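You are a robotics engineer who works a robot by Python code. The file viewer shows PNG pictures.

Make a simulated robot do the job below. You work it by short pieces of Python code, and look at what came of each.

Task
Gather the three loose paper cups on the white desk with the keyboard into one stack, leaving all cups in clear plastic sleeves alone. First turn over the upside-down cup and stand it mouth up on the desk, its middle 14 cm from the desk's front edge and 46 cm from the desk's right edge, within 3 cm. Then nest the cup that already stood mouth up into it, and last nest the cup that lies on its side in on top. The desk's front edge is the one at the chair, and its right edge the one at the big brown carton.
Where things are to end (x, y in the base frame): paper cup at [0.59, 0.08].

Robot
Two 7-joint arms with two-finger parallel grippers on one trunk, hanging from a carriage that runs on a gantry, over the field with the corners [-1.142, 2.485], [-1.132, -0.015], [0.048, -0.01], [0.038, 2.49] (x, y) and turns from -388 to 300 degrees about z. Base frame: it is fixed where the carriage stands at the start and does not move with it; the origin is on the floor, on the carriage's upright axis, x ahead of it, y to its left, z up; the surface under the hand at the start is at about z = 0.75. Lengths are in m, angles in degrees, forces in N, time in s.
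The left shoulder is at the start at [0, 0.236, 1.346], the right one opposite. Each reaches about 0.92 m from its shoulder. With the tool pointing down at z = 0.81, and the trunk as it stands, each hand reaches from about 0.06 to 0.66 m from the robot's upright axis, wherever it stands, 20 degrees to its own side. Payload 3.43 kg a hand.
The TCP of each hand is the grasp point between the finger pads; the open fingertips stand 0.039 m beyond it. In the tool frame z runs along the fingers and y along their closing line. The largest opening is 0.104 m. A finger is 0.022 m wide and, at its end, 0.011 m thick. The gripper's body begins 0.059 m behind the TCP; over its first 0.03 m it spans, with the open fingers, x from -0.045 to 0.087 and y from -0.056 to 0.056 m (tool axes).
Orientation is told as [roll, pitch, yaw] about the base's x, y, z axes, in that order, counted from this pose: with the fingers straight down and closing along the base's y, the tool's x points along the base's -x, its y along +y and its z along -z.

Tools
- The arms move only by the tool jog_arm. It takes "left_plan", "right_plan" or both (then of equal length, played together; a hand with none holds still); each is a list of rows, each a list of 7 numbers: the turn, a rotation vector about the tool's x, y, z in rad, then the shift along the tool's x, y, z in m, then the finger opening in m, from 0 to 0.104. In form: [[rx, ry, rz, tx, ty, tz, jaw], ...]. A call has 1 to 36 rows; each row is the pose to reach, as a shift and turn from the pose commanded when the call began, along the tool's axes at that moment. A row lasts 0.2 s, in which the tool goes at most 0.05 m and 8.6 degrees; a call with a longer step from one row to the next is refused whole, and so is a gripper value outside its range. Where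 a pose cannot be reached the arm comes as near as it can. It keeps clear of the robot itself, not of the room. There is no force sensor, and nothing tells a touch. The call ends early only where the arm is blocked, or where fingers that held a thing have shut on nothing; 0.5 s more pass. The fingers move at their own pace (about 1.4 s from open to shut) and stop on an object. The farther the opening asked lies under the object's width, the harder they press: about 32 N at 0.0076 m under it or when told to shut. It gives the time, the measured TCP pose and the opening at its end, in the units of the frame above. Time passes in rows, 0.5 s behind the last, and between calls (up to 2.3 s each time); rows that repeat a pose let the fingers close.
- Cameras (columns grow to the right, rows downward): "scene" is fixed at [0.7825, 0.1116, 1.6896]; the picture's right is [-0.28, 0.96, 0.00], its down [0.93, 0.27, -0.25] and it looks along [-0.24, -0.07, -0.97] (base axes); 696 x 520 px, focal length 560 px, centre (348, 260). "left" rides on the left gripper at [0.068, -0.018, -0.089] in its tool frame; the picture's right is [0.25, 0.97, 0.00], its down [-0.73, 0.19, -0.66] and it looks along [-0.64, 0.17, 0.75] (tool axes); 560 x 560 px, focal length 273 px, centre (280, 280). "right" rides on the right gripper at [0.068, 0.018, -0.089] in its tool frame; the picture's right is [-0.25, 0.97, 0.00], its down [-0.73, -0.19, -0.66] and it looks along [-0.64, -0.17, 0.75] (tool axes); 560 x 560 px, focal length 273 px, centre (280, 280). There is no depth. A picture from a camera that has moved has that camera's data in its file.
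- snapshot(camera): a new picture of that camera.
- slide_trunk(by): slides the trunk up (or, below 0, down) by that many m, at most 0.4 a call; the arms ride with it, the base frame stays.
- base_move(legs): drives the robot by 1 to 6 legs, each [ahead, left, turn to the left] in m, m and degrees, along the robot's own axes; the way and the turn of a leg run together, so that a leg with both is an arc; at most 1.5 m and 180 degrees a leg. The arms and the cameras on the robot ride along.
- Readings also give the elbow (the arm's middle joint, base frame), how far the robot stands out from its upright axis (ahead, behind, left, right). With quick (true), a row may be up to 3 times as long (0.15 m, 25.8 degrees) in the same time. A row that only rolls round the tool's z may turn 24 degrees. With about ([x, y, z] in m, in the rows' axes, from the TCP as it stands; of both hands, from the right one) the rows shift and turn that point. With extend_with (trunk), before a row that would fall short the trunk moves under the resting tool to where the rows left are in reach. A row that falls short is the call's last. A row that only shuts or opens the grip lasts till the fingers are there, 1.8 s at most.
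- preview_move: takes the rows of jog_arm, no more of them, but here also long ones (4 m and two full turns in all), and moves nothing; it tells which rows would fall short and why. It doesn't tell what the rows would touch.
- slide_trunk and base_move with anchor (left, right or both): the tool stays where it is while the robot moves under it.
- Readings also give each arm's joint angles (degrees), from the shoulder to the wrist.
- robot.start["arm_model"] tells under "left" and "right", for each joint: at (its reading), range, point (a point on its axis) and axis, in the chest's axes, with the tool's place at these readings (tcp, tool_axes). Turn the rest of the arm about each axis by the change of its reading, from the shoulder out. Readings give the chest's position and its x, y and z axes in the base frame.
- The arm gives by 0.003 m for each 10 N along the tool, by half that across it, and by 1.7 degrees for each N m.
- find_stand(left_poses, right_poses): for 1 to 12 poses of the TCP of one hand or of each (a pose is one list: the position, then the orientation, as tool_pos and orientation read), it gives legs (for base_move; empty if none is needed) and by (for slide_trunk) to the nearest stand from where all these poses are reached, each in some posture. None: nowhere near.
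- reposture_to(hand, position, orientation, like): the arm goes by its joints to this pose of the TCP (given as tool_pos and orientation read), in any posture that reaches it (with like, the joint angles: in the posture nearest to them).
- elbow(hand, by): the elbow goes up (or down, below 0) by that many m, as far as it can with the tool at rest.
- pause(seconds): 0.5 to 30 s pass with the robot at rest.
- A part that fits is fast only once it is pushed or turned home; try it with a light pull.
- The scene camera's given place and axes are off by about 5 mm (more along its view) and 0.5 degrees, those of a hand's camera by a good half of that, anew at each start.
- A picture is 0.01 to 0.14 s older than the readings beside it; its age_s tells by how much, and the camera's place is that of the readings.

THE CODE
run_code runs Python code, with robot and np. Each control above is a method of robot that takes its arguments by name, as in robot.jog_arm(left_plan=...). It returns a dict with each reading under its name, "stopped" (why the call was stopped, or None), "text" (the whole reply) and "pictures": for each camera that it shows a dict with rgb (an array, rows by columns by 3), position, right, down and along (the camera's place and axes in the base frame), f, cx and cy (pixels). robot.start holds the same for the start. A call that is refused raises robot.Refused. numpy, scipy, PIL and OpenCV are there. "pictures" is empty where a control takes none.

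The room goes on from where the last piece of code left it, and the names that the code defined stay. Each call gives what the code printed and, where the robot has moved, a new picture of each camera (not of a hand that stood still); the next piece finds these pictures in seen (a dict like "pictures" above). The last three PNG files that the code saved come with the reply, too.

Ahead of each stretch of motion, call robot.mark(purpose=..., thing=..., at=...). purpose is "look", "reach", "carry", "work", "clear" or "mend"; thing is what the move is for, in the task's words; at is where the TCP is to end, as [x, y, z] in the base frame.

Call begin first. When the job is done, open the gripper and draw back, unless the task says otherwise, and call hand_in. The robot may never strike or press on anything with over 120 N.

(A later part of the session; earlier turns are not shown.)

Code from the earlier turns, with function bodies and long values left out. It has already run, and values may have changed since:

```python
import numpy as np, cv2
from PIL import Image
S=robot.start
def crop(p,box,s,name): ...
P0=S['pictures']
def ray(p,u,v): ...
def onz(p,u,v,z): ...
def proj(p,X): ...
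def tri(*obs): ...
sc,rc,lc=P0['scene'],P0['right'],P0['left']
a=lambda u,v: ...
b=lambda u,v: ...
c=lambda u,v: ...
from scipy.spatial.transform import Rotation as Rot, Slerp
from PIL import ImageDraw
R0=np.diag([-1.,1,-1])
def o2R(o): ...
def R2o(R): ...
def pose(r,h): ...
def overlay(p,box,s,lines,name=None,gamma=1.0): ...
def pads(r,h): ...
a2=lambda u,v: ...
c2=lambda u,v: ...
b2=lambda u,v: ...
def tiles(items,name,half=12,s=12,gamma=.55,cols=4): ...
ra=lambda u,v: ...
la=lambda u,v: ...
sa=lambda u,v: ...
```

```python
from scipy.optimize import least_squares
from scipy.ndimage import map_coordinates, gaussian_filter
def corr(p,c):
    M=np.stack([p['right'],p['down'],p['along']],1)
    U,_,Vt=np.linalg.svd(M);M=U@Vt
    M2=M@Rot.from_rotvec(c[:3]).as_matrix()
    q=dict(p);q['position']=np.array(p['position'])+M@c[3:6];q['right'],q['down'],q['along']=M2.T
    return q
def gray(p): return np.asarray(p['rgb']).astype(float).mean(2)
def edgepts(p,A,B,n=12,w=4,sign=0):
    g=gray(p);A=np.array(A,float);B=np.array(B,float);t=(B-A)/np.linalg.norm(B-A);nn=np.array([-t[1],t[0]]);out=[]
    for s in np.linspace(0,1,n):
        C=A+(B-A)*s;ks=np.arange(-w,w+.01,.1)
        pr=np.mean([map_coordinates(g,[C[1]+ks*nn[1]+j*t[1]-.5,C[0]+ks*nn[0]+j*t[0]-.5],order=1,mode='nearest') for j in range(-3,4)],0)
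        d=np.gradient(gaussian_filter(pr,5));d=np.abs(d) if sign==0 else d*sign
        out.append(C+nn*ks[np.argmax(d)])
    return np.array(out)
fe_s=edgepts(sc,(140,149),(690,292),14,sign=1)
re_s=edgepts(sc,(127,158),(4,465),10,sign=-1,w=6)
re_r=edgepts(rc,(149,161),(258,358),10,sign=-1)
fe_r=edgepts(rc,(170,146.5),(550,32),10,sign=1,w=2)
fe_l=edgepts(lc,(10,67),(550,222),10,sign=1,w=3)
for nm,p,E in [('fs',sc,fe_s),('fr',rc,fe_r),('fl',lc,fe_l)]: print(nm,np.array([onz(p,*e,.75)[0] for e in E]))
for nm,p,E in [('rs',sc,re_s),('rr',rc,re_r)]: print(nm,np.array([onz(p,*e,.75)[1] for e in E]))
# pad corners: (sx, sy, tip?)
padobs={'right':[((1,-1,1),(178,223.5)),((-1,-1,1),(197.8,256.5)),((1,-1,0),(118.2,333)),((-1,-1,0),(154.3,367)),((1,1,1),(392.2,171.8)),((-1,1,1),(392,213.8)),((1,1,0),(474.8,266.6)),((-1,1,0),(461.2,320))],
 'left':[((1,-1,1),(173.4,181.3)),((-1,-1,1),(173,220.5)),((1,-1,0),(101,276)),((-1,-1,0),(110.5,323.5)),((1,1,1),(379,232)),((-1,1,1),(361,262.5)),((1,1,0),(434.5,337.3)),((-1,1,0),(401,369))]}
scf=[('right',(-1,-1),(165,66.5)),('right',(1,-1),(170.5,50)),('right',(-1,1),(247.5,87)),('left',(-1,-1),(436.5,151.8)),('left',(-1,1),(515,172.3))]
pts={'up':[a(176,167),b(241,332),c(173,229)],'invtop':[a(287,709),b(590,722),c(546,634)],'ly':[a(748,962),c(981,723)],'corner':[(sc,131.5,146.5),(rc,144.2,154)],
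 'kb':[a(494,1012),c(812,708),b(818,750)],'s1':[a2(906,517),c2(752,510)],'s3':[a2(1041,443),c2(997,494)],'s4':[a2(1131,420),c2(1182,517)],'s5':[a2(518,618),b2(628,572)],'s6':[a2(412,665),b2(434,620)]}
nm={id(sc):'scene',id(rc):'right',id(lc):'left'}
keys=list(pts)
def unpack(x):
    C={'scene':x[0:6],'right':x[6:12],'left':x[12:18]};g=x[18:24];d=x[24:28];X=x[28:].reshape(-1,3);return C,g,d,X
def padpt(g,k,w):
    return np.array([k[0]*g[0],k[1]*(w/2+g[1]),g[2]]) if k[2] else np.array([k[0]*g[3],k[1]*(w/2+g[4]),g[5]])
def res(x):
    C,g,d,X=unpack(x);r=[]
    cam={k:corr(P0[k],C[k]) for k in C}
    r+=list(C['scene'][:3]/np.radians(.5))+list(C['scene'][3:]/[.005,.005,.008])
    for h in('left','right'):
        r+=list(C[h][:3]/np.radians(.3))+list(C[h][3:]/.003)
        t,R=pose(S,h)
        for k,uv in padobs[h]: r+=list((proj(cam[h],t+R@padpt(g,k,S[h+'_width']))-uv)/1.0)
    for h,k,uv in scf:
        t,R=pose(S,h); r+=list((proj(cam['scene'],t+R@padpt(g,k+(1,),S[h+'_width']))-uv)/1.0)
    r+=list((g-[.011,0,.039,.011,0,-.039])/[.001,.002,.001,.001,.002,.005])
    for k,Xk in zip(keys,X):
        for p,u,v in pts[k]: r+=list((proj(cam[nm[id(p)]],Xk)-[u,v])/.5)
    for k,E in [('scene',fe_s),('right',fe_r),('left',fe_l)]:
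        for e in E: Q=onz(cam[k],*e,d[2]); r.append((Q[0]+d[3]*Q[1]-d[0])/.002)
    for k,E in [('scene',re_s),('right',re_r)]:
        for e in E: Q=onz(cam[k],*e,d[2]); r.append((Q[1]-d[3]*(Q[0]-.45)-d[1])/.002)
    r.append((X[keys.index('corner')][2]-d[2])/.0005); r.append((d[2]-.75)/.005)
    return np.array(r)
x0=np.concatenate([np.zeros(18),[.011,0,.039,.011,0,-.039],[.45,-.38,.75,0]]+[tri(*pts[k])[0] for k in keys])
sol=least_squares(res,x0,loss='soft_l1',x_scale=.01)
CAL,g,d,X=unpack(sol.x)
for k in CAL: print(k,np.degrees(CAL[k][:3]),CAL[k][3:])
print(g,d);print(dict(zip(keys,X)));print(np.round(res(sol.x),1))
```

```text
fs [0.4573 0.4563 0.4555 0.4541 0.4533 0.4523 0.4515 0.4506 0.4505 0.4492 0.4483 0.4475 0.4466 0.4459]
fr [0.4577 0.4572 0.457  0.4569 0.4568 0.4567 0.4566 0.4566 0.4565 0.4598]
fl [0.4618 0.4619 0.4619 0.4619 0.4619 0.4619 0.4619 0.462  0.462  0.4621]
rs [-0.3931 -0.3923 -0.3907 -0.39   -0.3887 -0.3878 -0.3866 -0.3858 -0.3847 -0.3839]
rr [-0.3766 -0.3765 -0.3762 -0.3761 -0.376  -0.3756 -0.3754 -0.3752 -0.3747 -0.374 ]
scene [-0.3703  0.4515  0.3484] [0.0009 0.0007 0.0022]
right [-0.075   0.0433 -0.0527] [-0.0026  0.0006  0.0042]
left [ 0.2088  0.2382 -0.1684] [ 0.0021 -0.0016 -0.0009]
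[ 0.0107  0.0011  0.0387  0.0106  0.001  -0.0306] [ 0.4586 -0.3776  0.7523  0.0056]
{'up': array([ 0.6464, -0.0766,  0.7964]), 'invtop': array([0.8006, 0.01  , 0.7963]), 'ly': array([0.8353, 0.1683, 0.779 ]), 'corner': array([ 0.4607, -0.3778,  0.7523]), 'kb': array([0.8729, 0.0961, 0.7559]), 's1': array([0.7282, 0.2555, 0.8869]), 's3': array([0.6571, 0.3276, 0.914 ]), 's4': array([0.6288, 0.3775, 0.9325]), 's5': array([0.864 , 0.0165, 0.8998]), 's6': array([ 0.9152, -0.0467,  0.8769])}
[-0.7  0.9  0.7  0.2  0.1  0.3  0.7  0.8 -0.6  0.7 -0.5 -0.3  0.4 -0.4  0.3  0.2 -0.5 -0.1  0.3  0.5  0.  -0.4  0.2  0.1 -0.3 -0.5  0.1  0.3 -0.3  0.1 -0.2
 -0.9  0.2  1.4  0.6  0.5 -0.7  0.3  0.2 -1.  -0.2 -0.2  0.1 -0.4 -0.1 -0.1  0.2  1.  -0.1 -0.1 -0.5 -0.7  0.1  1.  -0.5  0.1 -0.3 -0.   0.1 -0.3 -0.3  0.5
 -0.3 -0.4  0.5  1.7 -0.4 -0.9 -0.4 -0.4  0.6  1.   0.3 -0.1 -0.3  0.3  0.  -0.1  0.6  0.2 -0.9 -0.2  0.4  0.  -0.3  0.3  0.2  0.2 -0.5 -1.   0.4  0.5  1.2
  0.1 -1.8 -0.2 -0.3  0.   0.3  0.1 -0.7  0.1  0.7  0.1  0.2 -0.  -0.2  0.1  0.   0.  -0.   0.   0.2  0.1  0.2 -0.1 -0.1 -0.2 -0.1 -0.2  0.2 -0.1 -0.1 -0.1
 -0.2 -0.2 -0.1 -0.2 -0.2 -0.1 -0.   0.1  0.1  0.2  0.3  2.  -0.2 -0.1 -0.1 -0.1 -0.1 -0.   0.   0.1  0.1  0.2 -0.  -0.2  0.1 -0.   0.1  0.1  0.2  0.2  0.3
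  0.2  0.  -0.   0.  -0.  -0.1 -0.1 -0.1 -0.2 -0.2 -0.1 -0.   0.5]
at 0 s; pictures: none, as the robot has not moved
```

```python
def cams(P): return {k:corr(P[k],CAL[k]) for k in P}
C0=cams(P0)
def unit(v): v=np.array(v,float);return v/np.linalg.norm(v)
def circle(c,ax,r,n=48):
    ax=unit(ax);u=unit(np.cross(ax,[.3,.5,.81]));v=np.cross(ax,u);t=np.linspace(0,2*np.pi,n+1)
    return np.array(c)+r*(np.outer(np.cos(t),u)+np.outer(np.sin(t),v))
RM,RB,HC=.0257,.0185,.048
def cupl(m,ax): 
    return [(circle(m,ax,RM),'red'),(circle(np.array(m)-unit(ax)*HC,ax,RB),'blue')]
def dist_curve(p,Cc,uv):
    Q=proj(p,Cc);A=Q[:-1];B=Q[1:];out=[]
    for q in np.atleast_2d(uv):
        t=np.clip(((q-A)*(B-A)).sum(1)/((B-A)**2).sum(1),0,1);out.append(np.linalg.norm(A+(B-A)*t[:,None]-q,axis=1).min())
    return out
A_=lambda L:np.array([a(*q)[1:] for q in L]);B_=lambda L:np.array([b(*q)[1:] for q in L]);C_=lambda L:np.array([c(*q)[1:] for q in L])
obs=[(0,'m','scene',A_([(96,167),(257,167),(176,88),(172,246)])),
 (0,'m','right',B_([(132,350),(351,310),(262,237),(222,428)])),(0,'b','right',B_([(213,172),(160,205),(255,190)])),
 (0,'m','left',C_([(72,195),(125,151),(195,305),(245,205)])),(0,'b','left',C_([(250,102),(300,120),(334,170)])),
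 (1,'m','scene',A_([(384,709),(305,629),(305,791)])),(1,'b','scene',A_([(287,647),(287,771),(348,709),(227,709)])),
 (1,'m','right',B_([(453,640),(560,558),(627,600),(490,582)])),(1,'b','right',B_([(523,740),(657,705),(605,677),(575,768)])),
 (1,'m','left',C_([(665,565),(590,503),(640,522)])),(1,'b','left',C_([(495,622),(598,648),(535,603),(562,665)])),
 (2,'m','scene',A_([(727,880),(771,1046),(767,955),(733,970)])),(2,'b','scene',A_([(589,940),(615,1057),(594,1000)])),
 (2,'m','left',C_([(985,658),(978,788),(1012,722),(949,722)])),(2,'b','left',C_([(851,722),(872,683),(865,765)])]
def cupsx(x):
    rm,rb,h,z=x[:4]
    el=np.arctan2(rm-rb,h);ax=np.array([np.cos(x[10])*np.cos(el),np.sin(x[10])*np.cos(el),np.sin(el)])
    return [(np.array([x[4],x[5],z+h]),np.array([0,0,1.])),(np.array([x[6],x[7],z+.001]),np.array([0,0,-1.])),(np.array([x[8],x[9],z+rm*np.cos(el)]),ax)]
def r2(x):
    cu=cupsx(x);r=[]
    for i,k,cn,uv in obs:
        m,ax=cu[i]
        r+=dist_curve(C0[cn],circle(m,ax,x[0]) if k=='m' else circle(m-ax*x[2],ax,x[1]),uv)
    return r
s2=least_squares(r2,[.0257,.0185,.048,.75,.646,-.077,.8,.01,.835,.168,2.08],x_scale=.001,loss='soft_l1')
print(s2.x,np.degrees(s2.x[10]),np.round(r2(s2.x),1))
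RM,RB,HC,ZD=s2.x[:4];cu=cupsx(s2.x);print(cu)
L=sum([cupl(*q) for q in cu],[])
overlay(C0['scene'],(220,250,400,480),5,L,'a.png');overlay(C0['right'],(320,180,460,320),7,L,'b.png');overlay(C0['left'],(20,190,240,370),5,L,'c.png')
```

```text
Traceback (most recent call last):
  File "code6", line 24
    (2,'m','left',C_([(985,658),(978,788),(1012,722),(949,722)])),(2,'b','left',C_([(851,722),(872,683),(865,765)])]
                                                                                                                   ^
SyntaxError: closing parenthesis ']' does not match opening parenthesis '('
at 0 s; pictures: none, as the robot has not moved
```

```python
def cams(P): return {k:corr(P[k],CAL[k]) for k in P}
C0=cams(P0)
def unit(v): v=np.array(v,float);return v/np.linalg.norm(v)
def circle(c,ax,r,n=48):
    ax=unit(ax);u=unit(np.cross(ax,[.3,.5,.81]));v=np.cross(ax,u);t=np.linspace(0,2*np.pi,n+1)
    return np.array(c)+r*(np.outer(np.cos(t),u)+np.outer(np.sin(t),v))
RM,RB,HC=.0257,.0185,.048
def cupl(m,ax): 
    return [(circle(m,ax,RM),'red'),(circle(np.array(m)-unit(ax)*HC,ax,RB),'blue')]
def dist_curve(p,Cc,uv):
    Q=proj(p,Cc);A=Q[:-1];B=Q[1:];out=[]
    for q in np.atleast_2d(uv):
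        t=np.clip(((q-A)*(B-A)).sum(1)/((B-A)**2).sum(1),0,1);out.append(np.linalg.norm(A+(B-A)*t[:,None]-q,axis=1).min())
    return out
A_=lambda L:np.array([a(*q)[1:] for q in L]);B_=lambda L:np.array([b(*q)[1:] for q in L]);C_=lambda L:np.array([c(*q)[1:] for q in L])
obs=[(0,'m','scene',A_([(96,167),(257,167),(176,88),(172,246)])),
 (0,'m','right',B_([(132,350),(351,310),(262,237),(222,428)])),(0,'b','right',B_([(213,172),(160,205),(255,190)])),
 (0,'m','left',C_([(72,195),(125,151),(195,305),(245,205)])),(0,'b','left',C_([(250,102),(300,120),(334,170)])),
 (1,'m','scene',A_([(384,709),(305,629),(305,791)])),(1,'b','scene',A_([(287,647),(287,771),(348,709),(227,709)])),
 (1,'m','right',B_([(453,640),(560,558),(627,600),(490,582)])),(1,'b','right',B_([(523,740),(657,705),(605,677),(575,768)])),
 (1,'m','left',C_([(665,565),(590,503),(640,522)])),(1,'b','left',C_([(495,622),(598,648),(535,603),(562,665)])),
 (2,'m','scene',A_([(727,880),(771,1046),(767,955),(733,970)])),(2,'b','scene',A_([(589,940),(615,1057),(594,1000)])),
 (2,'m','left',C_([(985,658),(978,788),(1012,722),(949,722)])),(2,'b','left',C_([(851,722),(872,683),(865,765)]))]
def cupsx(x):
    rm,rb,h,z=x[:4]
    el=np.arctan2(rm-rb,h);ax=np.array([np.cos(x[10])*np.cos(el),np.sin(x[10])*np.cos(el),np.sin(el)])
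    return [(np.array([x[4],x[5],z+h]),np.array([0,0,1.])),(np.array([x[6],x[7],z+.001]),np.array([0,0,-1.])),(np.array([x[8],x[9],z+rm*np.cos(el)]),ax)]
def r2(x):
    cu=cupsx(x);r=[]
    for i,k,cn,uv in obs:
        m,ax=cu[i]
        r+=dist_curve(C0[cn],circle(m,ax,x[0]) if k=='m' else circle(m-ax*x[2],ax,x[1]),uv)
    return r
s2=least_squares(r2,[.0257,.0185,.048,.75,.646,-.077,.8,.01,.835,.168,2.08],x_scale=.001,loss='soft_l1')
print(s2.x,np.degrees(s2.x[10]),np.round(r2(s2.x),1))
RM,RB,HC,ZD=s2.x[:4];cu=cupsx(s2.x);print(cu)
L=sum([cupl(*q) for q in cu],[])
overlay(C0['scene'],(220,250,400,480),5,L,'a.png');overlay(C0['right'],(320,180,460,320),7,L,'b.png');overlay(C0['left'],(20,190,240,370),5,L,'c.png')
```

```text
[ 0.0261  0.0185  0.0458  0.7509  0.6471 -0.076   0.8004  0.0102  0.8366  0.1682  2.0739] 118.82452145033652 [0.1 0.1 0.1 0.1 0.3 0.3 0.4 0.5 0.6 0.6 0.4 0.3 0.2 0.3 0.1 0.1 0.6 0.1 0.1 0.1 0.4 0.2 0.2 0.1 0.3 0.3 0.3 0.4 0.3 0.2 0.2 0.  0.7 0.3 0.5 0.1 0.7 0.1 0.1
 0.9 0.2 0.3 1.9 0.6 0.4 0.2 0.1 0.2 0.7 0.5 0.7 1.1 0.1 1. ]
[(array([ 0.6471, -0.076 ,  0.7967]), array([0., 0., 1.])), (array([0.8004, 0.0102, 0.7519]), array([ 0.,  0., -1.])), (array([0.8366, 0.1682, 0.7767]), array([-0.4755,  0.864 ,  0.1654]))]
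at 0 s; pictures: a.png, b.png, c.png
```

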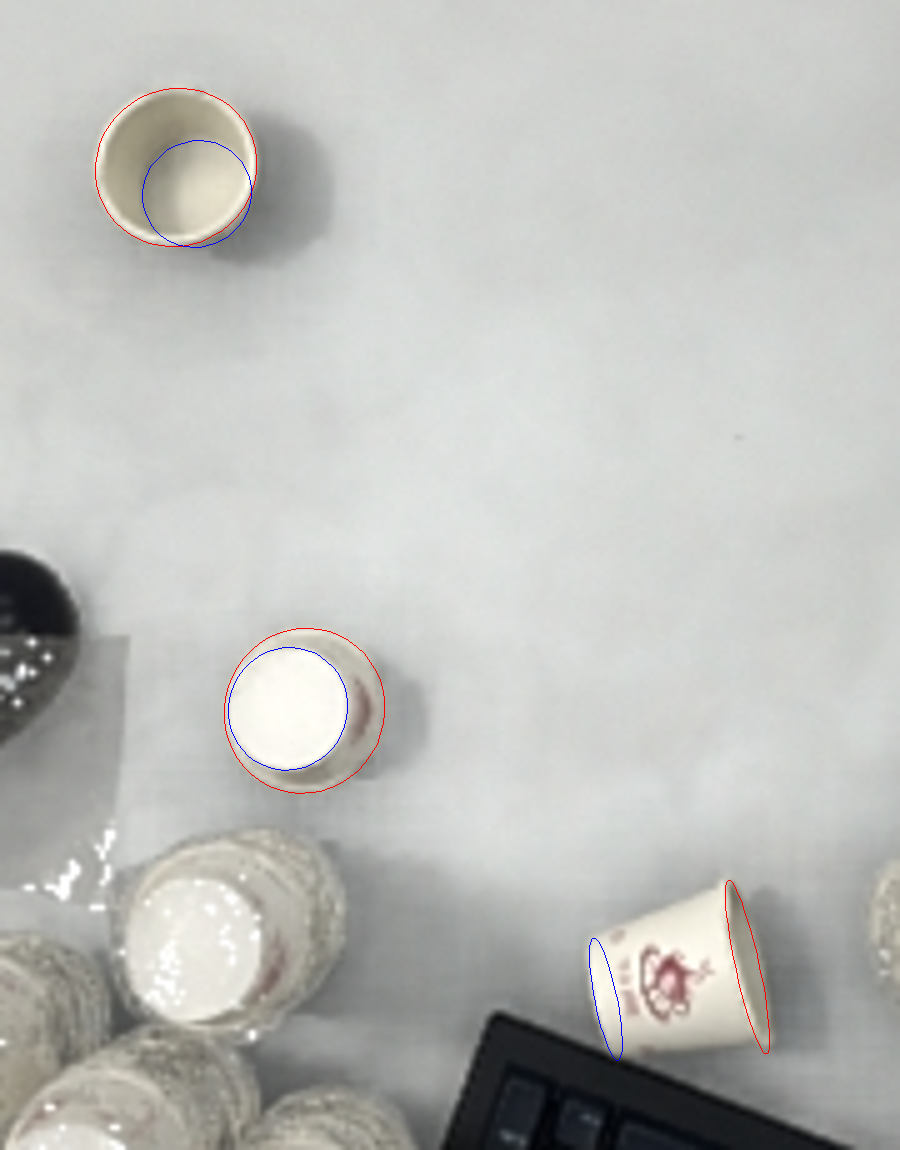

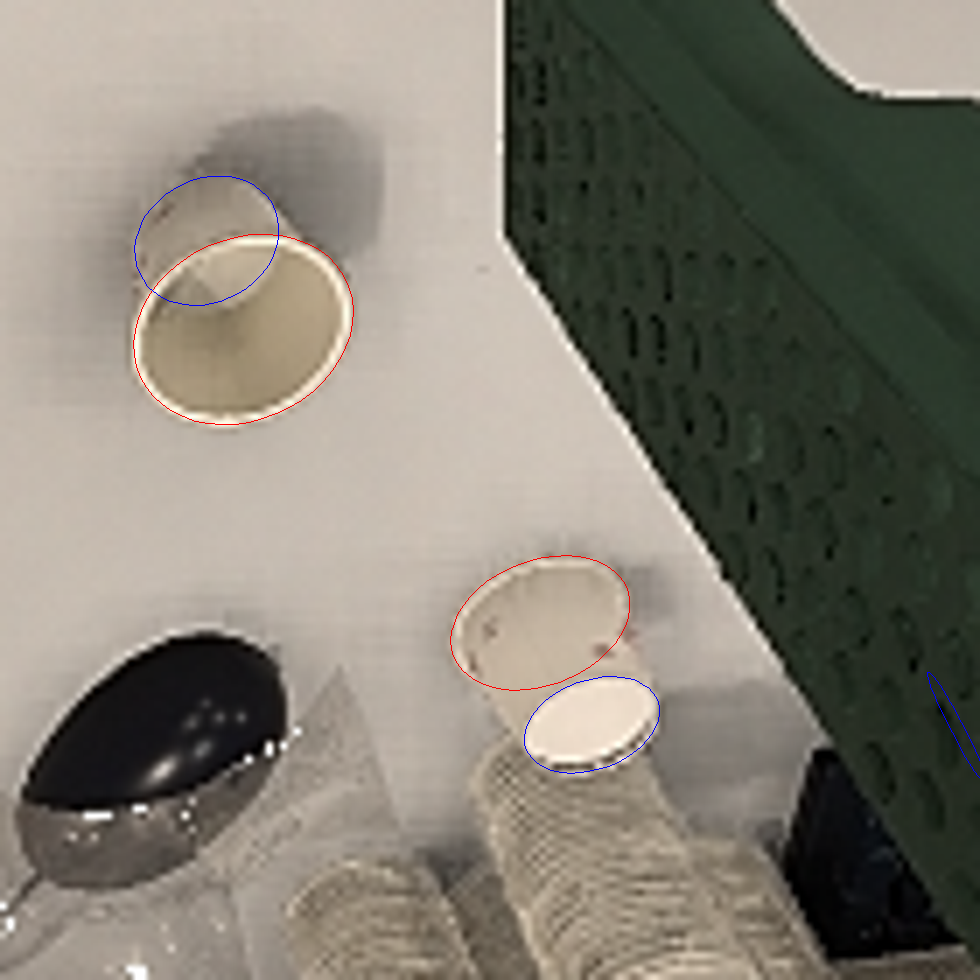

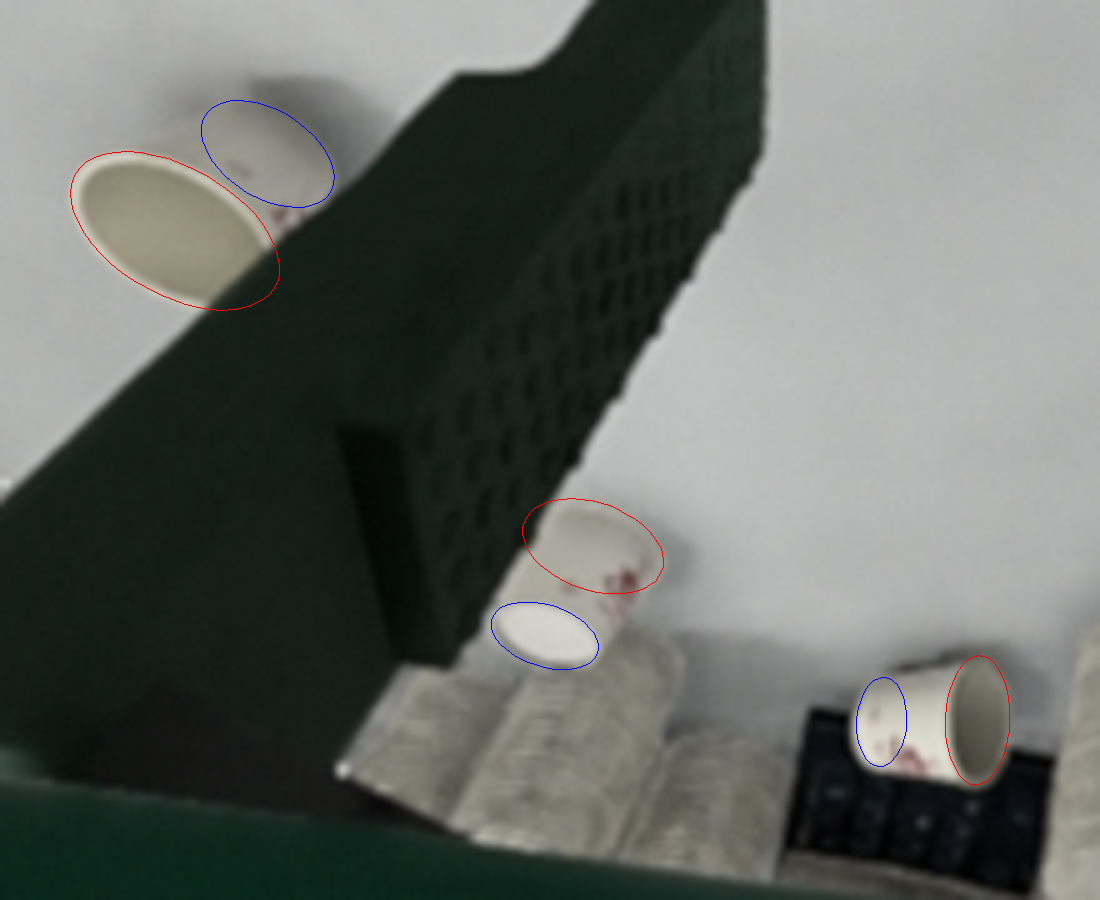

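```python
AM=S['arm_model']
def fk(h,q):
    m=AM[h];R=np.eye(3);t=np.zeros(3);P=[];A=[]
    for i in range(7):
        ax=unit(m['axis'][i]);p=np.array(m['point'][i])
        P.append(R@p+t);A.append(R@ax)
        Ri=cv2.Rodrigues(ax*np.radians(q[i]-m['at'][i]))[0]
        t=t+R@(p-Ri@p);R=R@Ri
    return R@np.array(m['tcp'])+t,R@np.array(m['tool_axes']).T,np.array(P),np.array(A)
def Rz(d): return Rot.from_euler('z',d,degrees=True).as_matrix()
def ik(h,q,p,R,st,it=30):
    Rc=Rz(st[3]);p=Rc.T@(p-np.array(st[:3]));R=Rc.T@R;q=np.array(q,float);rg=np.array(AM[h]['range'])
    for _ in range(it):
        t,Rt,P,A=fk(h,q);e=np.r_[p-t,.25*cv2.Rodrigues(R@Rt.T)[0].ravel()]
        if np.linalg.norm(e)<3e-4:break
        J=np.r_[np.cross(A,t-P).T,.25*A.T];w=np.ones(7)
        for _2 in range(2):
            dq=w*(J.T@np.linalg.solve((J*w)@J.T+1e-4*np.eye(6),e))
            bad=((q+np.degrees(dq)>rg[:,1])&(dq>0))|((q+np.degrees(dq)<rg[:,0])&(dq<0))
            if not bad.any():break
            w[bad]=1e-3
        q=np.clip(q+np.degrees(dq)*min(1,.3/np.abs(dq).max()),rg[:,0],rg[:,1])
    return q,np.linalg.norm(e),P@Rc.T+st[:3]
def ang(Ra,Rb): return np.degrees(Rot.from_matrix(Ra.T@Rb).magnitude())
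def track(h,q,ws,st,verbose=True):
    for (pa,Ra),(pb,Rb) in zip(ws[:-1],ws[1:]):
        n=int(max(np.linalg.norm(pb-pa)/.03,ang(Ra,Rb)/6))+1;sl=Slerp([0,1],Rot.from_matrix([Ra,Rb]));em=0;Q=[q];zl=9
        for s in np.linspace(0,1,n+1)[1:]:
            q,e,P=ik(h,q,pa+(pb-pa)*s,sl(s).as_matrix(),st);em=max(em,e);Q.append(q);zl=min(zl,P[2:5,2].min())
        if verbose: print(h,'rot %3.0f'%ang(Ra,Rb),np.round(q),'err %.4f'%em,'maxstep %.0f'%np.abs(np.diff(Q,axis=0)).max(),'elb',np.round(P[3],2),'low %.2f'%zl,'wr',np.round(P[5],2))
    return q
def frame(axis,n,tilt):
    # axis: direction the untilted tool would point; n: side on which the hand's body and camera lie
    axis=unit(axis);n=unit(n-axis*(axis@n));t=np.radians(tilt)
    z=axis*np.cos(t)-n*np.sin(t);x=axis*np.sin(t)+n*np.cos(t)
    return np.stack([x,np.cross(z,x),z],1)
def az(d,e=0): d=np.radians(d);e=np.radians(e);return np.array([np.cos(d)*np.cos(e),np.sin(d)*np.cos(e),np.sin(e)])
DN=np.array([0,0,-1.]);UP=-DN
def at(pt,R,loc): return (np.array(pt)-R@np.array(loc),R)
# carton edge, chair
def plane(p,u1,u2):
    o,d1=ray(p,*u1);_,d2=ray(p,*u2);n=unit(np.cross(d1,d2));return n,n@o
n1,k1=plane(C0['scene'],(152,150),(38,0));n2,k2=plane(C0['right'],(195,83),(0,157))
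for z in(.75,1.0): print('carton edge',np.linalg.solve([n1,n2,[0,0,1]],[k1,k2,z]))
print(onz(C0['scene'],38,0,1.0),onz(C0['scene'],38,0,.9))
for z in(.6,.7,.8): print('backrest',onz(C0['scene'],300,42,z),onz(C0['scene'],460,84,z))
st=[.045,0,1.31,-35]
Rp=frame(DN,az(165),35);pick=at([.8004,.0102,.783],Rp,[0,0,.039])
Rq=frame(DN,az(202),45);place=at([.592,.08,.797],Rq,[0,0,.03])
for aa,eL,eR in[(-120,0,0),(-120,45,-30),(-120,60,-20),(-120,-10,70),(-120,30,30)]:
    print(aa,eL,eR);H=np.array([.54,0.,1.0]);av=az(aa)
    hl=at(H-av*.032,frame(av,az(aa-90,eL),35),[0,0,.039]);hr=at(H,frame(-av,az(aa-90,eR),45),[0,0,.03])
    c2p=at([.647,-.076,.797],frame(DN,az(150),0),[0,0,.034])
    a3=cu[2][1];lat=az(28.8);z3=unit(DN*np.cos(.35)+lat*np.sin(.35));R3=frame(z3,az(118.8),0)
    g3=at(cu[2][0],R3,[0,0,.033]);R4=frame(az(-35,-9),UP,0);p4=at([.592,.08,.815],R4,[0,0,.033])
    track('left',S['left_joint angles'],[pose(S,'left'),pick,hl,c2p,g3,p4],st)
    track('right',S['right_joint angles'],[pose(S,'right'),hr,place],st)
print(robot.find_stand(left_poses=[list(p)+list(R2o(R)) for p,R in(pick,c2p,g3,p4)],right_poses=[list(place[0])+list(R2o(place[1]))]))
print(robot.preview_move(left_plan=[[0,-.3,0,-.1,0,0,.08],[0,-.6,0,-.2,-.1,0.05,.08]]))
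```

```text
carton edge [ 0.4022 -0.4153  0.75  ]
carton edge [ 0.3973 -0.4201  1.    ]
[ 0.3701 -0.4572  1.    ] [ 0.3101 -0.54    0.9   ]
backrest [ 0.0717 -0.1903  0.6   ] [0.076  0.1741 0.6   ]
backrest [ 0.137  -0.1624  0.7   ] [0.1409 0.1684 0.7   ]
backrest [ 0.2024 -0.1346  0.8   ] [0.2059 0.1627 0.8   ]
-120 0 0
left rot  38 [ 18.  10.  12.  70. 160.  67. 164.] err 0.0001 maxstep 43 elb [0.3  0.16 1.01] low 0.98 wr [0.66 0.05 0.99]
left rot  91 [ 55.  15. -23. 115. 164. 164.  93.] err 0.2095 maxstep 25 elb [0.23 0.21 0.99] low 0.98 wr [0.58 0.34 1.07]
left rot  95 [  5.  35. -24.  88. 138. 122. 138.] err 0.1782 maxstep 8 elb [0.32 0.11 1.03] low 0.99 wr [ 0.65 -0.08  1.05]
left rot  37 [ 29.  46. -25.  66. 143.  85. 103.] err 0.0000 maxstep 5 elb [0.39 0.17 1.06] low 1.01 wr [0.76 0.13 1.01]
left rot 147 [ 42. -20. -20. 112. 110. -49.  85.] err 0.0038 maxstep 63 elb [0.05 0.18 1.01] low 0.93 wr [0.39 0.22 0.85]
right rot 112 [-40.  24. -20. 124. 164.  96. 172.] err 0.3254 maxstep 58 elb [ 0.02 -0.18  1.  ] low 1.00 wr [ 0.34 -0.15  1.21]
right rot 101 [-58.  36. -13.  62. 164.  46. 171.] err 0.3058 maxstep 18 elb [ 0.09 -0.12  1.04] low 0.99 wr [0.43 0.02 0.97]
-120 45 -30
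left rot  38 [ 18.  10.  12.  70. 160.  67. 164.] err 0.0001 maxstep 43 elb [0.3  0.16 1.01] low 0.98 wr [0.66 0.05 0.99]
left rot  94 [ 45.  16. -21. 124. 164. 164. 154.] err 0.0851 maxstep 20 elb [0.25 0.21 0.99] low 0.98 wr [0.59 0.27 1.14]
left rot  90 [  5.  32. -17.  85. 138. 123. 138.] err 0.0617 maxstep 7 elb [0.32 0.11 1.02] low 0.99 wr [ 0.65 -0.08  1.05]
left rot  37 [ 29.  43. -20.  64. 143.  85. 103.] err 0.0000 maxstep 5 elb [0.39 0.17 1.06] low 1.01 wr [0.76 0.13 1.01]
left rot 147 [ 42. -20. -20. 112. 110. -49.  85.] err 0.0038 maxstep 63 elb [0.05 0.18 1.01] low 0.93 wr [0.39 0.22 0.85]
right rot 117 [-49.  13. -17. 123. 164.  54. 172.] err 0.3332 maxstep 35 elb [-0.03 -0.18  0.99] low 0.99 wr [ 0.31 -0.1   1.13]
right rot  92 [-58.  36. -13.  62. 164.  46. 171.] err 0.3108 maxstep 12 elb [ 0.09 -0.12  1.04] low 0.98 wr [0.43 0.02 0.97]
-120 60 -20
left rot  38 [ 18.  10.  12.  70. 160.  67. 164.] err 0.0001 maxstep 43 elb [0.3  0.16 1.01] low 0.98 wr [0.66 0.05 0.99]
left rot  98 [ 41.  10.  -8. 117. 164. 164. 172.] err 0.0471 maxstep 11 elb [0.25 0.2  1.  ] low 0.99 wr [0.6  0.24 1.14]
left rot  93 [  5.  17.  14.  67. 139. 120. 139.] err 0.0356 maxstep 26 elb [0.32 0.11 1.03] low 0.99 wr [ 0.65 -0.08  1.05]
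left rot  37 [ 29.  31.   6.  50. 144.  84. 103.] err 0.0000 maxstep 5 elb [0.39 0.17 1.07] low 1.01 wr [0.76 0.13 1.01]
left rot 147 [ 42. -56.  53.  67. 119. -51.  74.] err 0.0003 maxstep 24 elb [0.07 0.18 1.06] low 0.94 wr [0.39 0.22 0.85]
right rot 115 [-45.   7.  -0. 116. 164.  70. 172.] err 0.3304 maxstep 43 elb [-0.01 -0.18  0.99] low 0.99 wr [ 0.32 -0.12  1.16]
right rot  94 [-58.  36. -13.  62. 164.  46. 171.] err 0.3088 maxstep 17 elb [ 0.09 -0.12  1.04] low 0.98 wr [0.43 0.02 0.97]
-120 -10 70
left rot  38 [ 18.  10.  12.  70. 160.  67. 164.] err 0.0001 maxstep 43 elb [0.3  0.16 1.01] low 0.98 wr [0.66 0.05 0.99]
left rot  93 [ 55.  15. -21. 109. 164. 164.  75.] err 0.2370 maxstep 25 elb [0.24 0.21 0.99] low 0.98 wr [0.59 0.34 1.03]
left rot  98 [  5.  31. -16.  84. 138. 123. 138.] err 0.2060 maxstep 9 elb [0.32 0.11 1.02] low 0.98 wr [ 0.65 -0.08  1.05]
left rot  37 [ 29.  43. -18.  64. 143.  85. 103.] err 0.0000 maxstep 5 elb [0.39 0.17 1.06] low 1.01 wr [0.76 0.13 1.01]
left rot 147 [ 42. -20. -20. 112. 110. -49.  85.] err 0.0038 maxstep 63 elb [0.05 0.18 1.01] low 0.93 wr [0.39 0.22 0.85]
right rot 118 [-38.  41.  -7. 104.  86. 164. 172.] err 0.3827 maxstep 52 elb [ 0.14 -0.18  1.08] low 1.07 wr [ 0.41 -0.17  1.33]
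right rot 140 [-58.  36. -13.  62. 164.  46. 171.] err 0.3838 maxstep 23 elb [ 0.09 -0.12  1.04] low 1.00 wr [0.43 0.02 0.97]
-120 30 30
left rot  38 [ 18.  10.  12.  70. 160.  67. 164.] err 0.0001 maxstep 43 elb [0.3  0.16 1.01] low 0.98 wr [0.66 0.05 0.99]
left rot  91 [ 49.  16. -23. 125. 164. 164. 138.] err 0.1223 maxstep 13 elb [0.24 0.21 0.99] low 0.98 wr [0.58 0.29 1.13]
left rot  90 [  5.  31. -17.  84. 138. 123. 138.] err 0.0978 maxstep 8 elb [0.32 0.11 1.02] low 0.99 wr [ 0.65 -0.08  1.05]
left rot  37 [ 29.  43. -19.  64. 143.  85. 103.] err 0.0000 maxstep 5 elb [0.39 0.17 1.06] low 1.01 wr [0.76 0.13 1.01]
left rot 147 [ 42. -20. -20. 112. 110. -49.  85.] err 0.0038 maxstep 63 elb [0.05 0.18 1.01] low 0.93 wr [0.39 0.22 0.85]
right rot 111 [-41.  38. -12. 116. 111. 164. 172.] err 0.3042 maxstep 32 elb [ 0.11 -0.17  1.05] low 1.04 wr [ 0.37 -0.14  1.33]
right rot 115 [-58.  36. -13.  62. 164.  46. 171.] err 0.2914 maxstep 26 elb [ 0.09 -0.12  1.04] low 0.99 wr [0.43 0.02 0.97]
{'stopped': None, 'text': 'legs: [[0.0449, 0.0736, 0.0], [0.0, 0.0, -60.0]]\nby: -0.3', 'legs': [[0.0449, 0.0736, 0.0], [0.0, 0.0, -60.0]], 'by': -0.3, 'pictures': {}}
{'stopped': None, 'text': 'every row is in reach', 'every row is in reach': '', 'pictures': {}}
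at 0 s; pictures: scene
```

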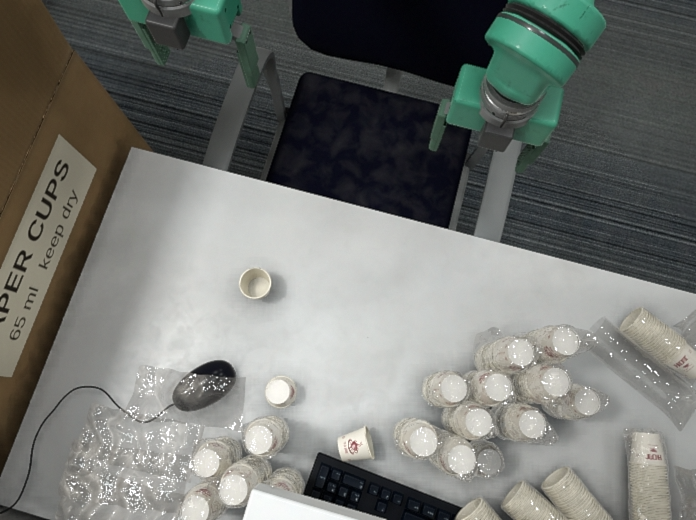

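```python
def pf(A,p):
    # camera on the side of azimuth A when vertical; tool pitched by p from straight down towards A
    return frame(DN,az(A),-p)
TGT=np.array([.592,.08])
def seq(A=35,al=30,Ap=155,A4=20):
    Rp=pf(Ap,-al);pick=at([.8004,.0102,.780],Rp,[0,0,.039]);pre=(pick[0]-Rp[:,2]*.06,Rp)
    lay=at([.60,.075,.773],pf(A,95-al),[0,0,.039]);layu=(lay[0]+[0,0,.05],lay[1])
    rg=at([.625,.09,.777],pf(A,-15),[0,0,.03])
    pl=at([*TGT,.797],pf(A,66),[0,0,.03])
    c2p=at([.647,-.076,.797],pf(60,10),[0,0,.034]);c2n=at([*TGT,.807],pf(60,10),[0,0,.034])
    z3=unit(DN*np.cos(.35)+az(28.8)*np.sin(.35));R3=frame(z3,az(118.8),0);g3=at(cu[2][0],R3,[0,0,.033]);u3=(g3[0]-z3*.08,R3)
    p4=at([*TGT,.815],pf(A4,81),[0,0,.033])
    return [pre,pick,pre,layu,lay,rg,pl,c2p,c2n,u3,g3,u3,p4]
for st in ([.043,.15,1.345,-55],[.043,.15,1.30,-55],[.043,.15,1.345,-65]):
    print(st);t,R,_,_=fk('left',S['left_joint angles']);s0=(Rz(st[3])@t+st[:3],Rz(st[3])@R)
    track('left',S['left_joint angles'],[s0]+seq(),st)
```

```text
[0.043, 0.15, 1.345, -55]
left rot  42 [ 29.   1.  18.  78. 157.  79. 159.] err 0.0000 maxstep 9 elb [0.32 0.24 1.04] low 1.02 wr [0.66 0.08 1.05]
left rot   0 [ 29.  10.  12.  65. 161.  68. 163.] err 0.0000 maxstep 4 elb [0.35 0.23 1.05] low 1.01 wr [0.69 0.06 1.  ]
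left rot   0 [ 29.   1.  18.  78. 157.  79. 159.] err 0.0000 maxstep 4 elb [0.32 0.24 1.04] low 1.01 wr [0.66 0.08 1.05]
left rot 141 [ -8. -17.  28.  68.  79. 113.  66.] err 0.0000 maxstep 5 elb [0.25 0.27 1.04] low 0.98 wr [ 0.41 -0.06  0.93]
left rot   0 [ -8. -11.  22.  60.  81. 108.  75.] err 0.0000 maxstep 5 elb [0.25 0.25 1.04] low 0.96 wr [ 0.41 -0.06  0.88]
left rot  80 [ 35.  -6.  34.  61. 151. 120.  14.] err 0.0000 maxstep 6 elb [0.32 0.25 1.06] low 0.97 wr [0.68 0.13 1.01]
left rot  81 [ -8. -15.  25.  64.  80. 110.  72.] err 0.0000 maxstep 7 elb [0.25 0.26 1.04] low 0.97 wr [ 0.41 -0.05  0.9 ]
left rot  61 [  9.  18.  22.  48. 134. 111.  70.] err 0.0000 maxstep 6 elb [0.36 0.16 1.09] low 0.97 wr [ 0.63 -0.11  1.04]
left rot   0 [ 19. -18.  36.  78. 129. 120.  54.] err 0.0000 maxstep 7 elb [0.26 0.27 1.05] low 1.02 wr [0.57 0.04 1.05]
left rot  61 [ 36.  10.  24.  63. 134. 101. 106.] err 0.0000 maxstep 6 elb [0.38 0.24 1.07] low 1.03 wr [0.74 0.11 1.08]
left rot   0 [ 38.  20.  14.  50. 141.  84. 114.] err 0.0000 maxstep 6 elb [0.41 0.23 1.08] low 1.03 wr [0.76 0.13 1.01]
left rot   0 [ 36.  10.  24.  63. 134. 101. 106.] err 0.0000 maxstep 6 elb [0.38 0.24 1.07] low 1.04 wr [0.74 0.11 1.08]
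left rot 110 [-11. -21.  21.  67.  66. 100.  81.] err 0.0000 maxstep 4 elb [0.23 0.3  1.03] low 0.95 wr [ 0.36 -0.    0.85]
[0.043, 0.15, 1.3, -55]
left rot  42 [ 29.   0.  22.  81. 154.  87. 156.] err 0.0000 maxstep 9 elb [0.32 0.24 1.  ] low 0.99 wr [0.66 0.08 1.05]
left rot   0 [ 29.   8.  16.  71. 158.  76. 160.] err 0.0000 maxstep 4 elb [0.35 0.23 1.01] low 0.98 wr [0.69 0.06 1.  ]
left rot   0 [ 29.   0.  22.  81. 154.  87. 156.] err 0.0000 maxstep 4 elb [0.32 0.24 1.  ] low 0.98 wr [0.66 0.08 1.05]
left rot 141 [ -8. -22.  34.  72.  77. 117.  59.] err 0.0000 maxstep 5 elb [0.24 0.27 1.  ] low 0.95 wr [ 0.41 -0.06  0.93]
left rot   0 [ -8. -17.  29.  66.  79. 112.  68.] err 0.0000 maxstep 4 elb [0.25 0.26 1.  ] low 0.93 wr [ 0.41 -0.06  0.88]
left rot  80 [ 35.  -9.  41.  63. 146. 129.  10.] err 0.0000 maxstep 6 elb [0.32 0.25 1.02] low 0.94 wr [0.68 0.13 1.01]
left rot  81 [ -8. -21.  32.  69.  78. 114.  65.] err 0.0000 maxstep 7 elb [0.24 0.28 1.  ] low 0.94 wr [ 0.41 -0.05  0.9 ]
left rot  61 [  9.  15.  28.  52. 130. 120.  64.] err 0.0000 maxstep 6 elb [0.36 0.16 1.05] low 0.95 wr [ 0.63 -0.11  1.04]
left rot   0 [ 19. -21.  42.  80. 124. 129.  48.] err 0.0000 maxstep 7 elb [0.27 0.26 1.01] low 1.00 wr [0.57 0.04 1.05]
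left rot  61 [ 36.   9.  28.  65. 131. 108. 101.] err 0.0000 maxstep 6 elb [0.38 0.24 1.04] low 1.00 wr [0.74 0.11 1.08]
left rot   0 [ 38.  17.  19.  56. 138.  93. 109.] err 0.0000 maxstep 5 elb [0.4  0.24 1.04] low 1.00 wr [0.76 0.13 1.01]
left rot   0 [ 36.   9.  28.  65. 131. 109. 101.] err 0.0000 maxstep 5 elb [0.38 0.24 1.04] low 1.01 wr [0.74 0.11 1.08]
left rot 110 [-11. -27.  26.  75.  66. 101.  74.] err 0.0000 maxstep 4 elb [0.22 0.32 0.99] low 0.92 wr [ 0.36 -0.    0.85]
[0.043, 0.15, 1.345, -65]
left rot  50 [ 42.  -6.  20.  84. 158.  80. 155.] err 0.0000 maxstep 7 elb [0.31 0.23 1.04] low 1.02 wr [0.66 0.08 1.05]
left rot   0 [ 42.   3.  15.  72. 162.  70. 159.] err 0.0000 maxstep 4 elb [0.34 0.21 1.04] low 1.00 wr [0.69 0.06 1.  ]
left rot   0 [ 42.  -6.  20.  84. 158.  80. 155.] err 0.0000 maxstep 4 elb [0.31 0.23 1.04] low 1.01 wr [0.66 0.08 1.05]
left rot 141 [  2. -25.  29.  75.  79. 113.  66.] err 0.0000 maxstep 4 elb [0.25 0.27 1.04] low 0.98 wr [ 0.41 -0.06  0.93]
left rot   0 [  2. -19.  24.  67.  81. 109.  75.] err 0.0000 maxstep 4 elb [0.26 0.25 1.03] low 0.96 wr [ 0.41 -0.06  0.88]
left rot  80 [ 49. -13.  36.  66. 149. 123.  10.] err 0.0000 maxstep 7 elb [0.32 0.23 1.05] low 0.97 wr [0.68 0.13 1.01]
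left rot  81 [  2. -23.  27.  71.  80. 110.  72.] err 0.0000 maxstep 7 elb [0.25 0.26 1.04] low 0.97 wr [ 0.41 -0.05  0.9 ]
left rot  61 [ 20.   7.  27.  58. 132. 115.  66.] err 0.0000 maxstep 5 elb [0.36 0.15 1.07] low 0.97 wr [ 0.63 -0.11  1.04]
left rot   0 [ 32. -26.  37.  85. 129. 119.  52.] err 0.0000 maxstep 6 elb [0.25 0.25 1.05] low 1.02 wr [0.57 0.04 1.05]
left rot  61 [ 49.   3.  27.  69. 134. 102. 102.] err 0.0000 maxstep 5 elb [0.37 0.22 1.06] low 1.02 wr [0.74 0.11 1.08]
left rot   0 [ 51.  12.  18.  58. 141.  86. 110.] err 0.0000 maxstep 5 elb [0.4  0.22 1.06] low 1.02 wr [0.76 0.13 1.01]
left rot   0 [ 49.   3.  27.  69. 134. 102. 102.] err 0.0000 maxstep 5 elb [0.37 0.22 1.06] low 1.03 wr [0.74 0.11 1.08]
left rot 110 [ -2. -28.  21.  73.  66. 101.  81.] err 0.0000 maxstep 4 elb [0.23 0.3  1.04] low 0.95 wr [ 0.36 -0.    0.85]
at 0 s; pictures: none, as the robot has not moved
```

```python
robot.mark(purpose='reach',thing='upside-down paper cup',at=[0.783,0.018,0.814])
v=Rz(30-0.2)@np.array([.042,.14,0])/np.sinc(30/180)
r=robot.base_move(legs=[[float(v[0]),float(v[1]),-60.0]])
print(r['text'])
```

```text
clock: 3.0
left_tool_pos: [0.4292, -0.1386, 1.0428]
left_orientation: [0.1, 0.0, -59.9]
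left_width: 0.1041
left_joint angles: [-5.3, -21.2, 68.8, 70.4, 105.8, 163.9, 111.1]
left_elbow: [0.2836, 0.1818, 1.1134]
right_tool_pos: [0.1356, -0.327, 1.1176]
right_orientation: [-0.1, -0.2, -60.0]
right_width: 0.1038
right_joint angles: [-10.3, -20.8, 95.1, 43.9, 105.9, 163.9, 116.2]
right_elbow: [-0.0914, -0.06, 1.1897]
trunk travel left (down, up): [-0.359, 0.281]
robot x, y, heading: [0.0418, 0.1395, -60.0]
stands out: [0.512, 0.137, 0.313, 0.318]
chest position: [0.0421, 0.1393, 1.3463]
chest axes: [[0.5017, -0.865, -0.0003], [0.865, 0.5017, -0.0001], [0.0002, -0.0002, 1.0]]
at 3 s; pictures: scene, right, left
```

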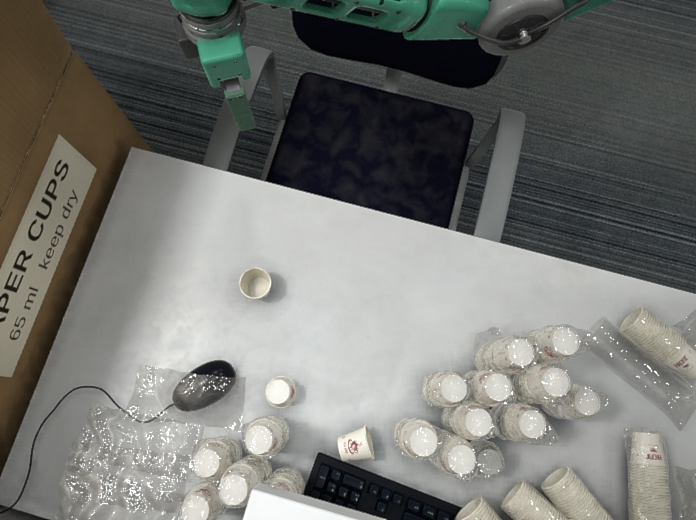

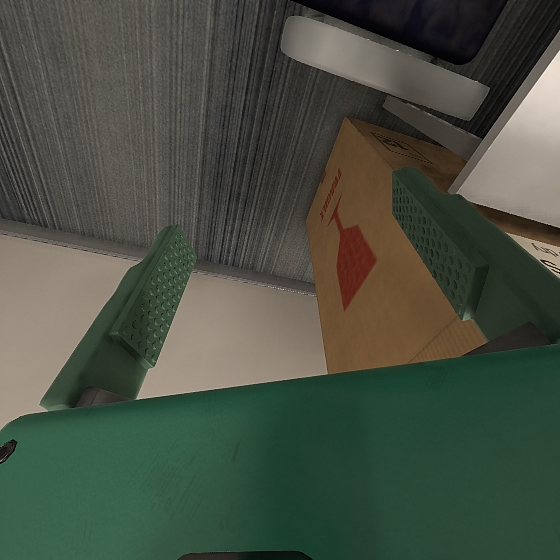

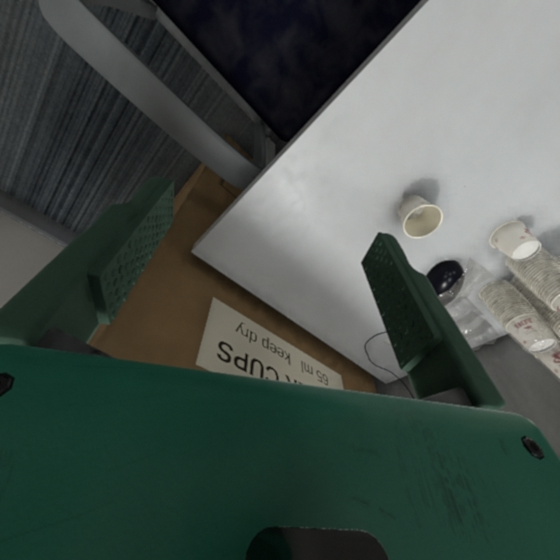

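```python
from scipy.interpolate import BSpline
LAST=r;HIST=[(S,P0),(r,dict(seen))]
CMD=pose(r,'left');JAW=0.104
def stand(r):
    return list(r['chest position'])+[r['robot x, y, heading'][2]]
def path(ws,jaws,vmax=.04,wmax=7.5,jwin=(0,1),rwin=(0,1),loc=(0,0,0),nmin=2):
    # ws: start pose, via points (3-vectors, B-spline control points of the point loc), end pose
    (pa,Ra),(pb,Rb)=ws[0],ws[-1];loc=np.array(loc,float)
    cp=np.array([pa+Ra@loc]+[np.array(w,float) for w in ws[1:-1]]+[pb+Rb@loc]);k=min(2,len(cp)-1)
    kn=np.r_[[0]*k,np.linspace(0,1,len(cp)-k+1),[1]*k];u=np.linspace(0,1,601);Pp=BSpline(kn,cp,k)(u)
    sm=lambda x:np.clip(x,0,1)**2*(3-2*np.clip(x,0,1))
    fr=u if rwin==(0,1) else sm((u-rwin[0])/(rwin[1]-rwin[0]))
    Rs=Slerp([0,1],Rot.from_matrix([Ra,Rb]))(fr).as_matrix();T=Pp-Rs@loc
    c=np.r_[0,np.cumsum((( np.linalg.norm(np.diff(T,axis=0),axis=1)/vmax)**4+(np.diff(fr)*ang(Ra,Rb)/wmax)**4)**.25+1e-9)]
    n=max(nmin,int(np.ceil(c[-1]+1.4)));w=np.ones(n)
    if n>=4: w[[0,-1]]=.45;w[[1,-2]]=.85
    idx=np.minimum(np.searchsorted(c,np.cumsum(w)/w.sum()*c[-1]),600);idx[-1]=600
    return [(T[i],Rs[i],jaws[0]+(jaws[1]-jaws[0])*np.clip(((j+1)/n-jwin[0])/(jwin[1]-jwin[0]),0,1)) for j,i in enumerate(idx)]
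def rows(pl,start=None):
    p0,Ra=start or CMD
    return [[float(x) for x in np.r_[Rot.from_matrix(Ra.T@R).as_rotvec(),Ra.T@(p-p0),j]] for p,R,j in pl]
def sim(pl):
    q=LAST['left_joint angles'];Q=[];E=0
    for p,R,j in pl: q,e,P=ik('left',q,p,R,stand(LAST));Q.append(q);E=max(E,e)
    print('sim',len(pl),'rows; min',np.round(np.min(Q,0)),'max',np.round(np.max(Q,0)),'end',np.round(q),'err %.4f'%E)
def go(pl):
    global LAST,CMD,JAW
    rw=rows(pl);pv=robot.preview_move(left_plan=rw)['text']
    if 'every row is in reach' not in pv: print('NOT MOVED:',pv);return False
    LAST=robot.jog_arm(left_plan=rw);m=pose(LAST,'left');JAW=pl[-1][2]
    print('stopped',LAST['stopped'],'pos',m[0],'err',m[0]-pl[-1][0],'ang %.2f'%ang(m[1],pl[-1][1]),'width',LAST['left_width'],'q',LAST['left_joint angles'],'elbow',LAST['left_elbow'],'chest',LAST['chest position'])
    CMD=(pl[-1][0],pl[-1][1]) if LAST['stopped'] is None else m
    if LAST['stopped']: print(LAST['text'])
    return LAST['stopped'] is None
Rp=pf(153,-30);pick=at([.8004,.0102,.780],Rp,[0,0,.039]);pre=(pick[0]-Rp[:,2]*.05,Rp)
pl=path([CMD,pre[0]-Rp[:,2]*.09,pre],(.104,.07));sim(pl)
go(pl)
```

```text
sim 13 rows; min [ -3. -21.  20.  74. 107.  78. 112.] max [ 37.  -3.  66.  89. 160. 162. 154.] end [ 37.  -3.  20.  78. 160.  78. 154.] err 0.0000
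stopped None pos [0.7614 0.0321 0.8584] err [0.0006 0.0017 0.0013] ang 0.10 width 0.0692 q [37.0, -6.0, 27.8, 73.3, 160.7, 76.9, 153.8] elbow [0.3179, 0.2299, 1.0469] chest [0.0425, 0.1406, 1.3449]
at 6 s; pictures: scene, left
```

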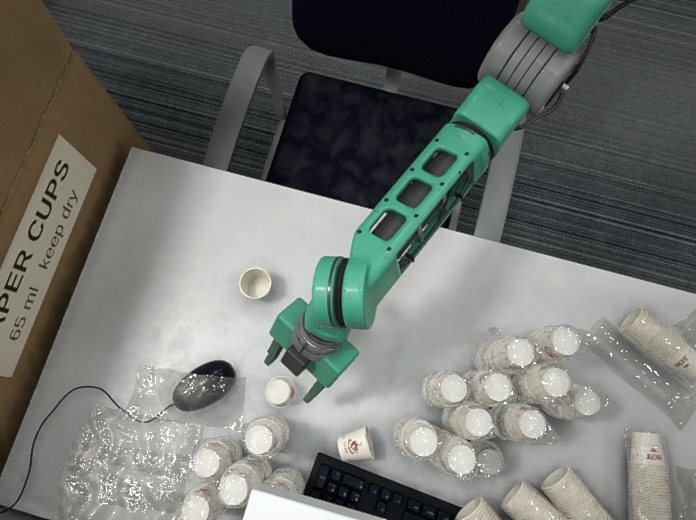

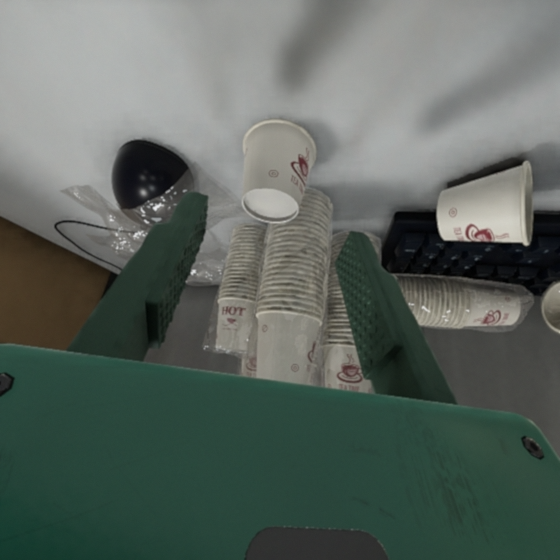

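```python
HIST.append((LAST,dict(seen)));C2=cams(seen)
print(LAST['text']);print(seen['left']['position'],seen['left']['age_s'], LAST['pictures'].keys(), LAST['pictures'].get('left',{}).get('position'))
L=sum([cupl(*q) for q in cu],[])
overlay(C2['left'],(220,105,340,235),8,L,'a.png');overlay(C2['left'],(380,140,560,280),7,L,'b.png')
overlay(C2['scene'],(250,240,410,420),6,L+pads(LAST,'left'),'c.png')
```

```text
clock: 6.4
left_tool_pos: [0.7614, 0.0321, 0.8584]
left_orientation: [0.0, -30.0, -26.9]
left_width: 0.0692
left_joint angles: [37.0, -6.0, 27.8, 73.3, 160.7, 76.9, 153.8]
left_elbow: [0.3179, 0.2299, 1.0469]
right_tool_pos: [0.136, -0.3272, 1.1178]
right_orientation: [-0.1, -0.2, -60.0]
right_width: 0.1038
right_joint angles: [-10.3, -20.8, 95.3, 43.7, 105.8, 163.9, 116.1]
right_elbow: [-0.0914, -0.06, 1.1897]
left joints allow a turn about the tool's z of: [330.0, -10.0]
trunk travel left (down, up): [-0.359, 0.281]
robot x, y, heading: [0.0418, 0.1395, -60.0]
stands out: [0.512, 0.132, 0.621, 0.318]
chest position: [0.0425, 0.1406, 1.3449]
chest axes: [[0.5017, -0.865, 0.0], [0.865, 0.5017, 0.0001], [0.0, -0.0001, 1.0]]
[0.6619 0.0634 0.8998] 0.035 dict_keys([]) None
at 6 s; pictures: a.png, b.png, c.png
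```

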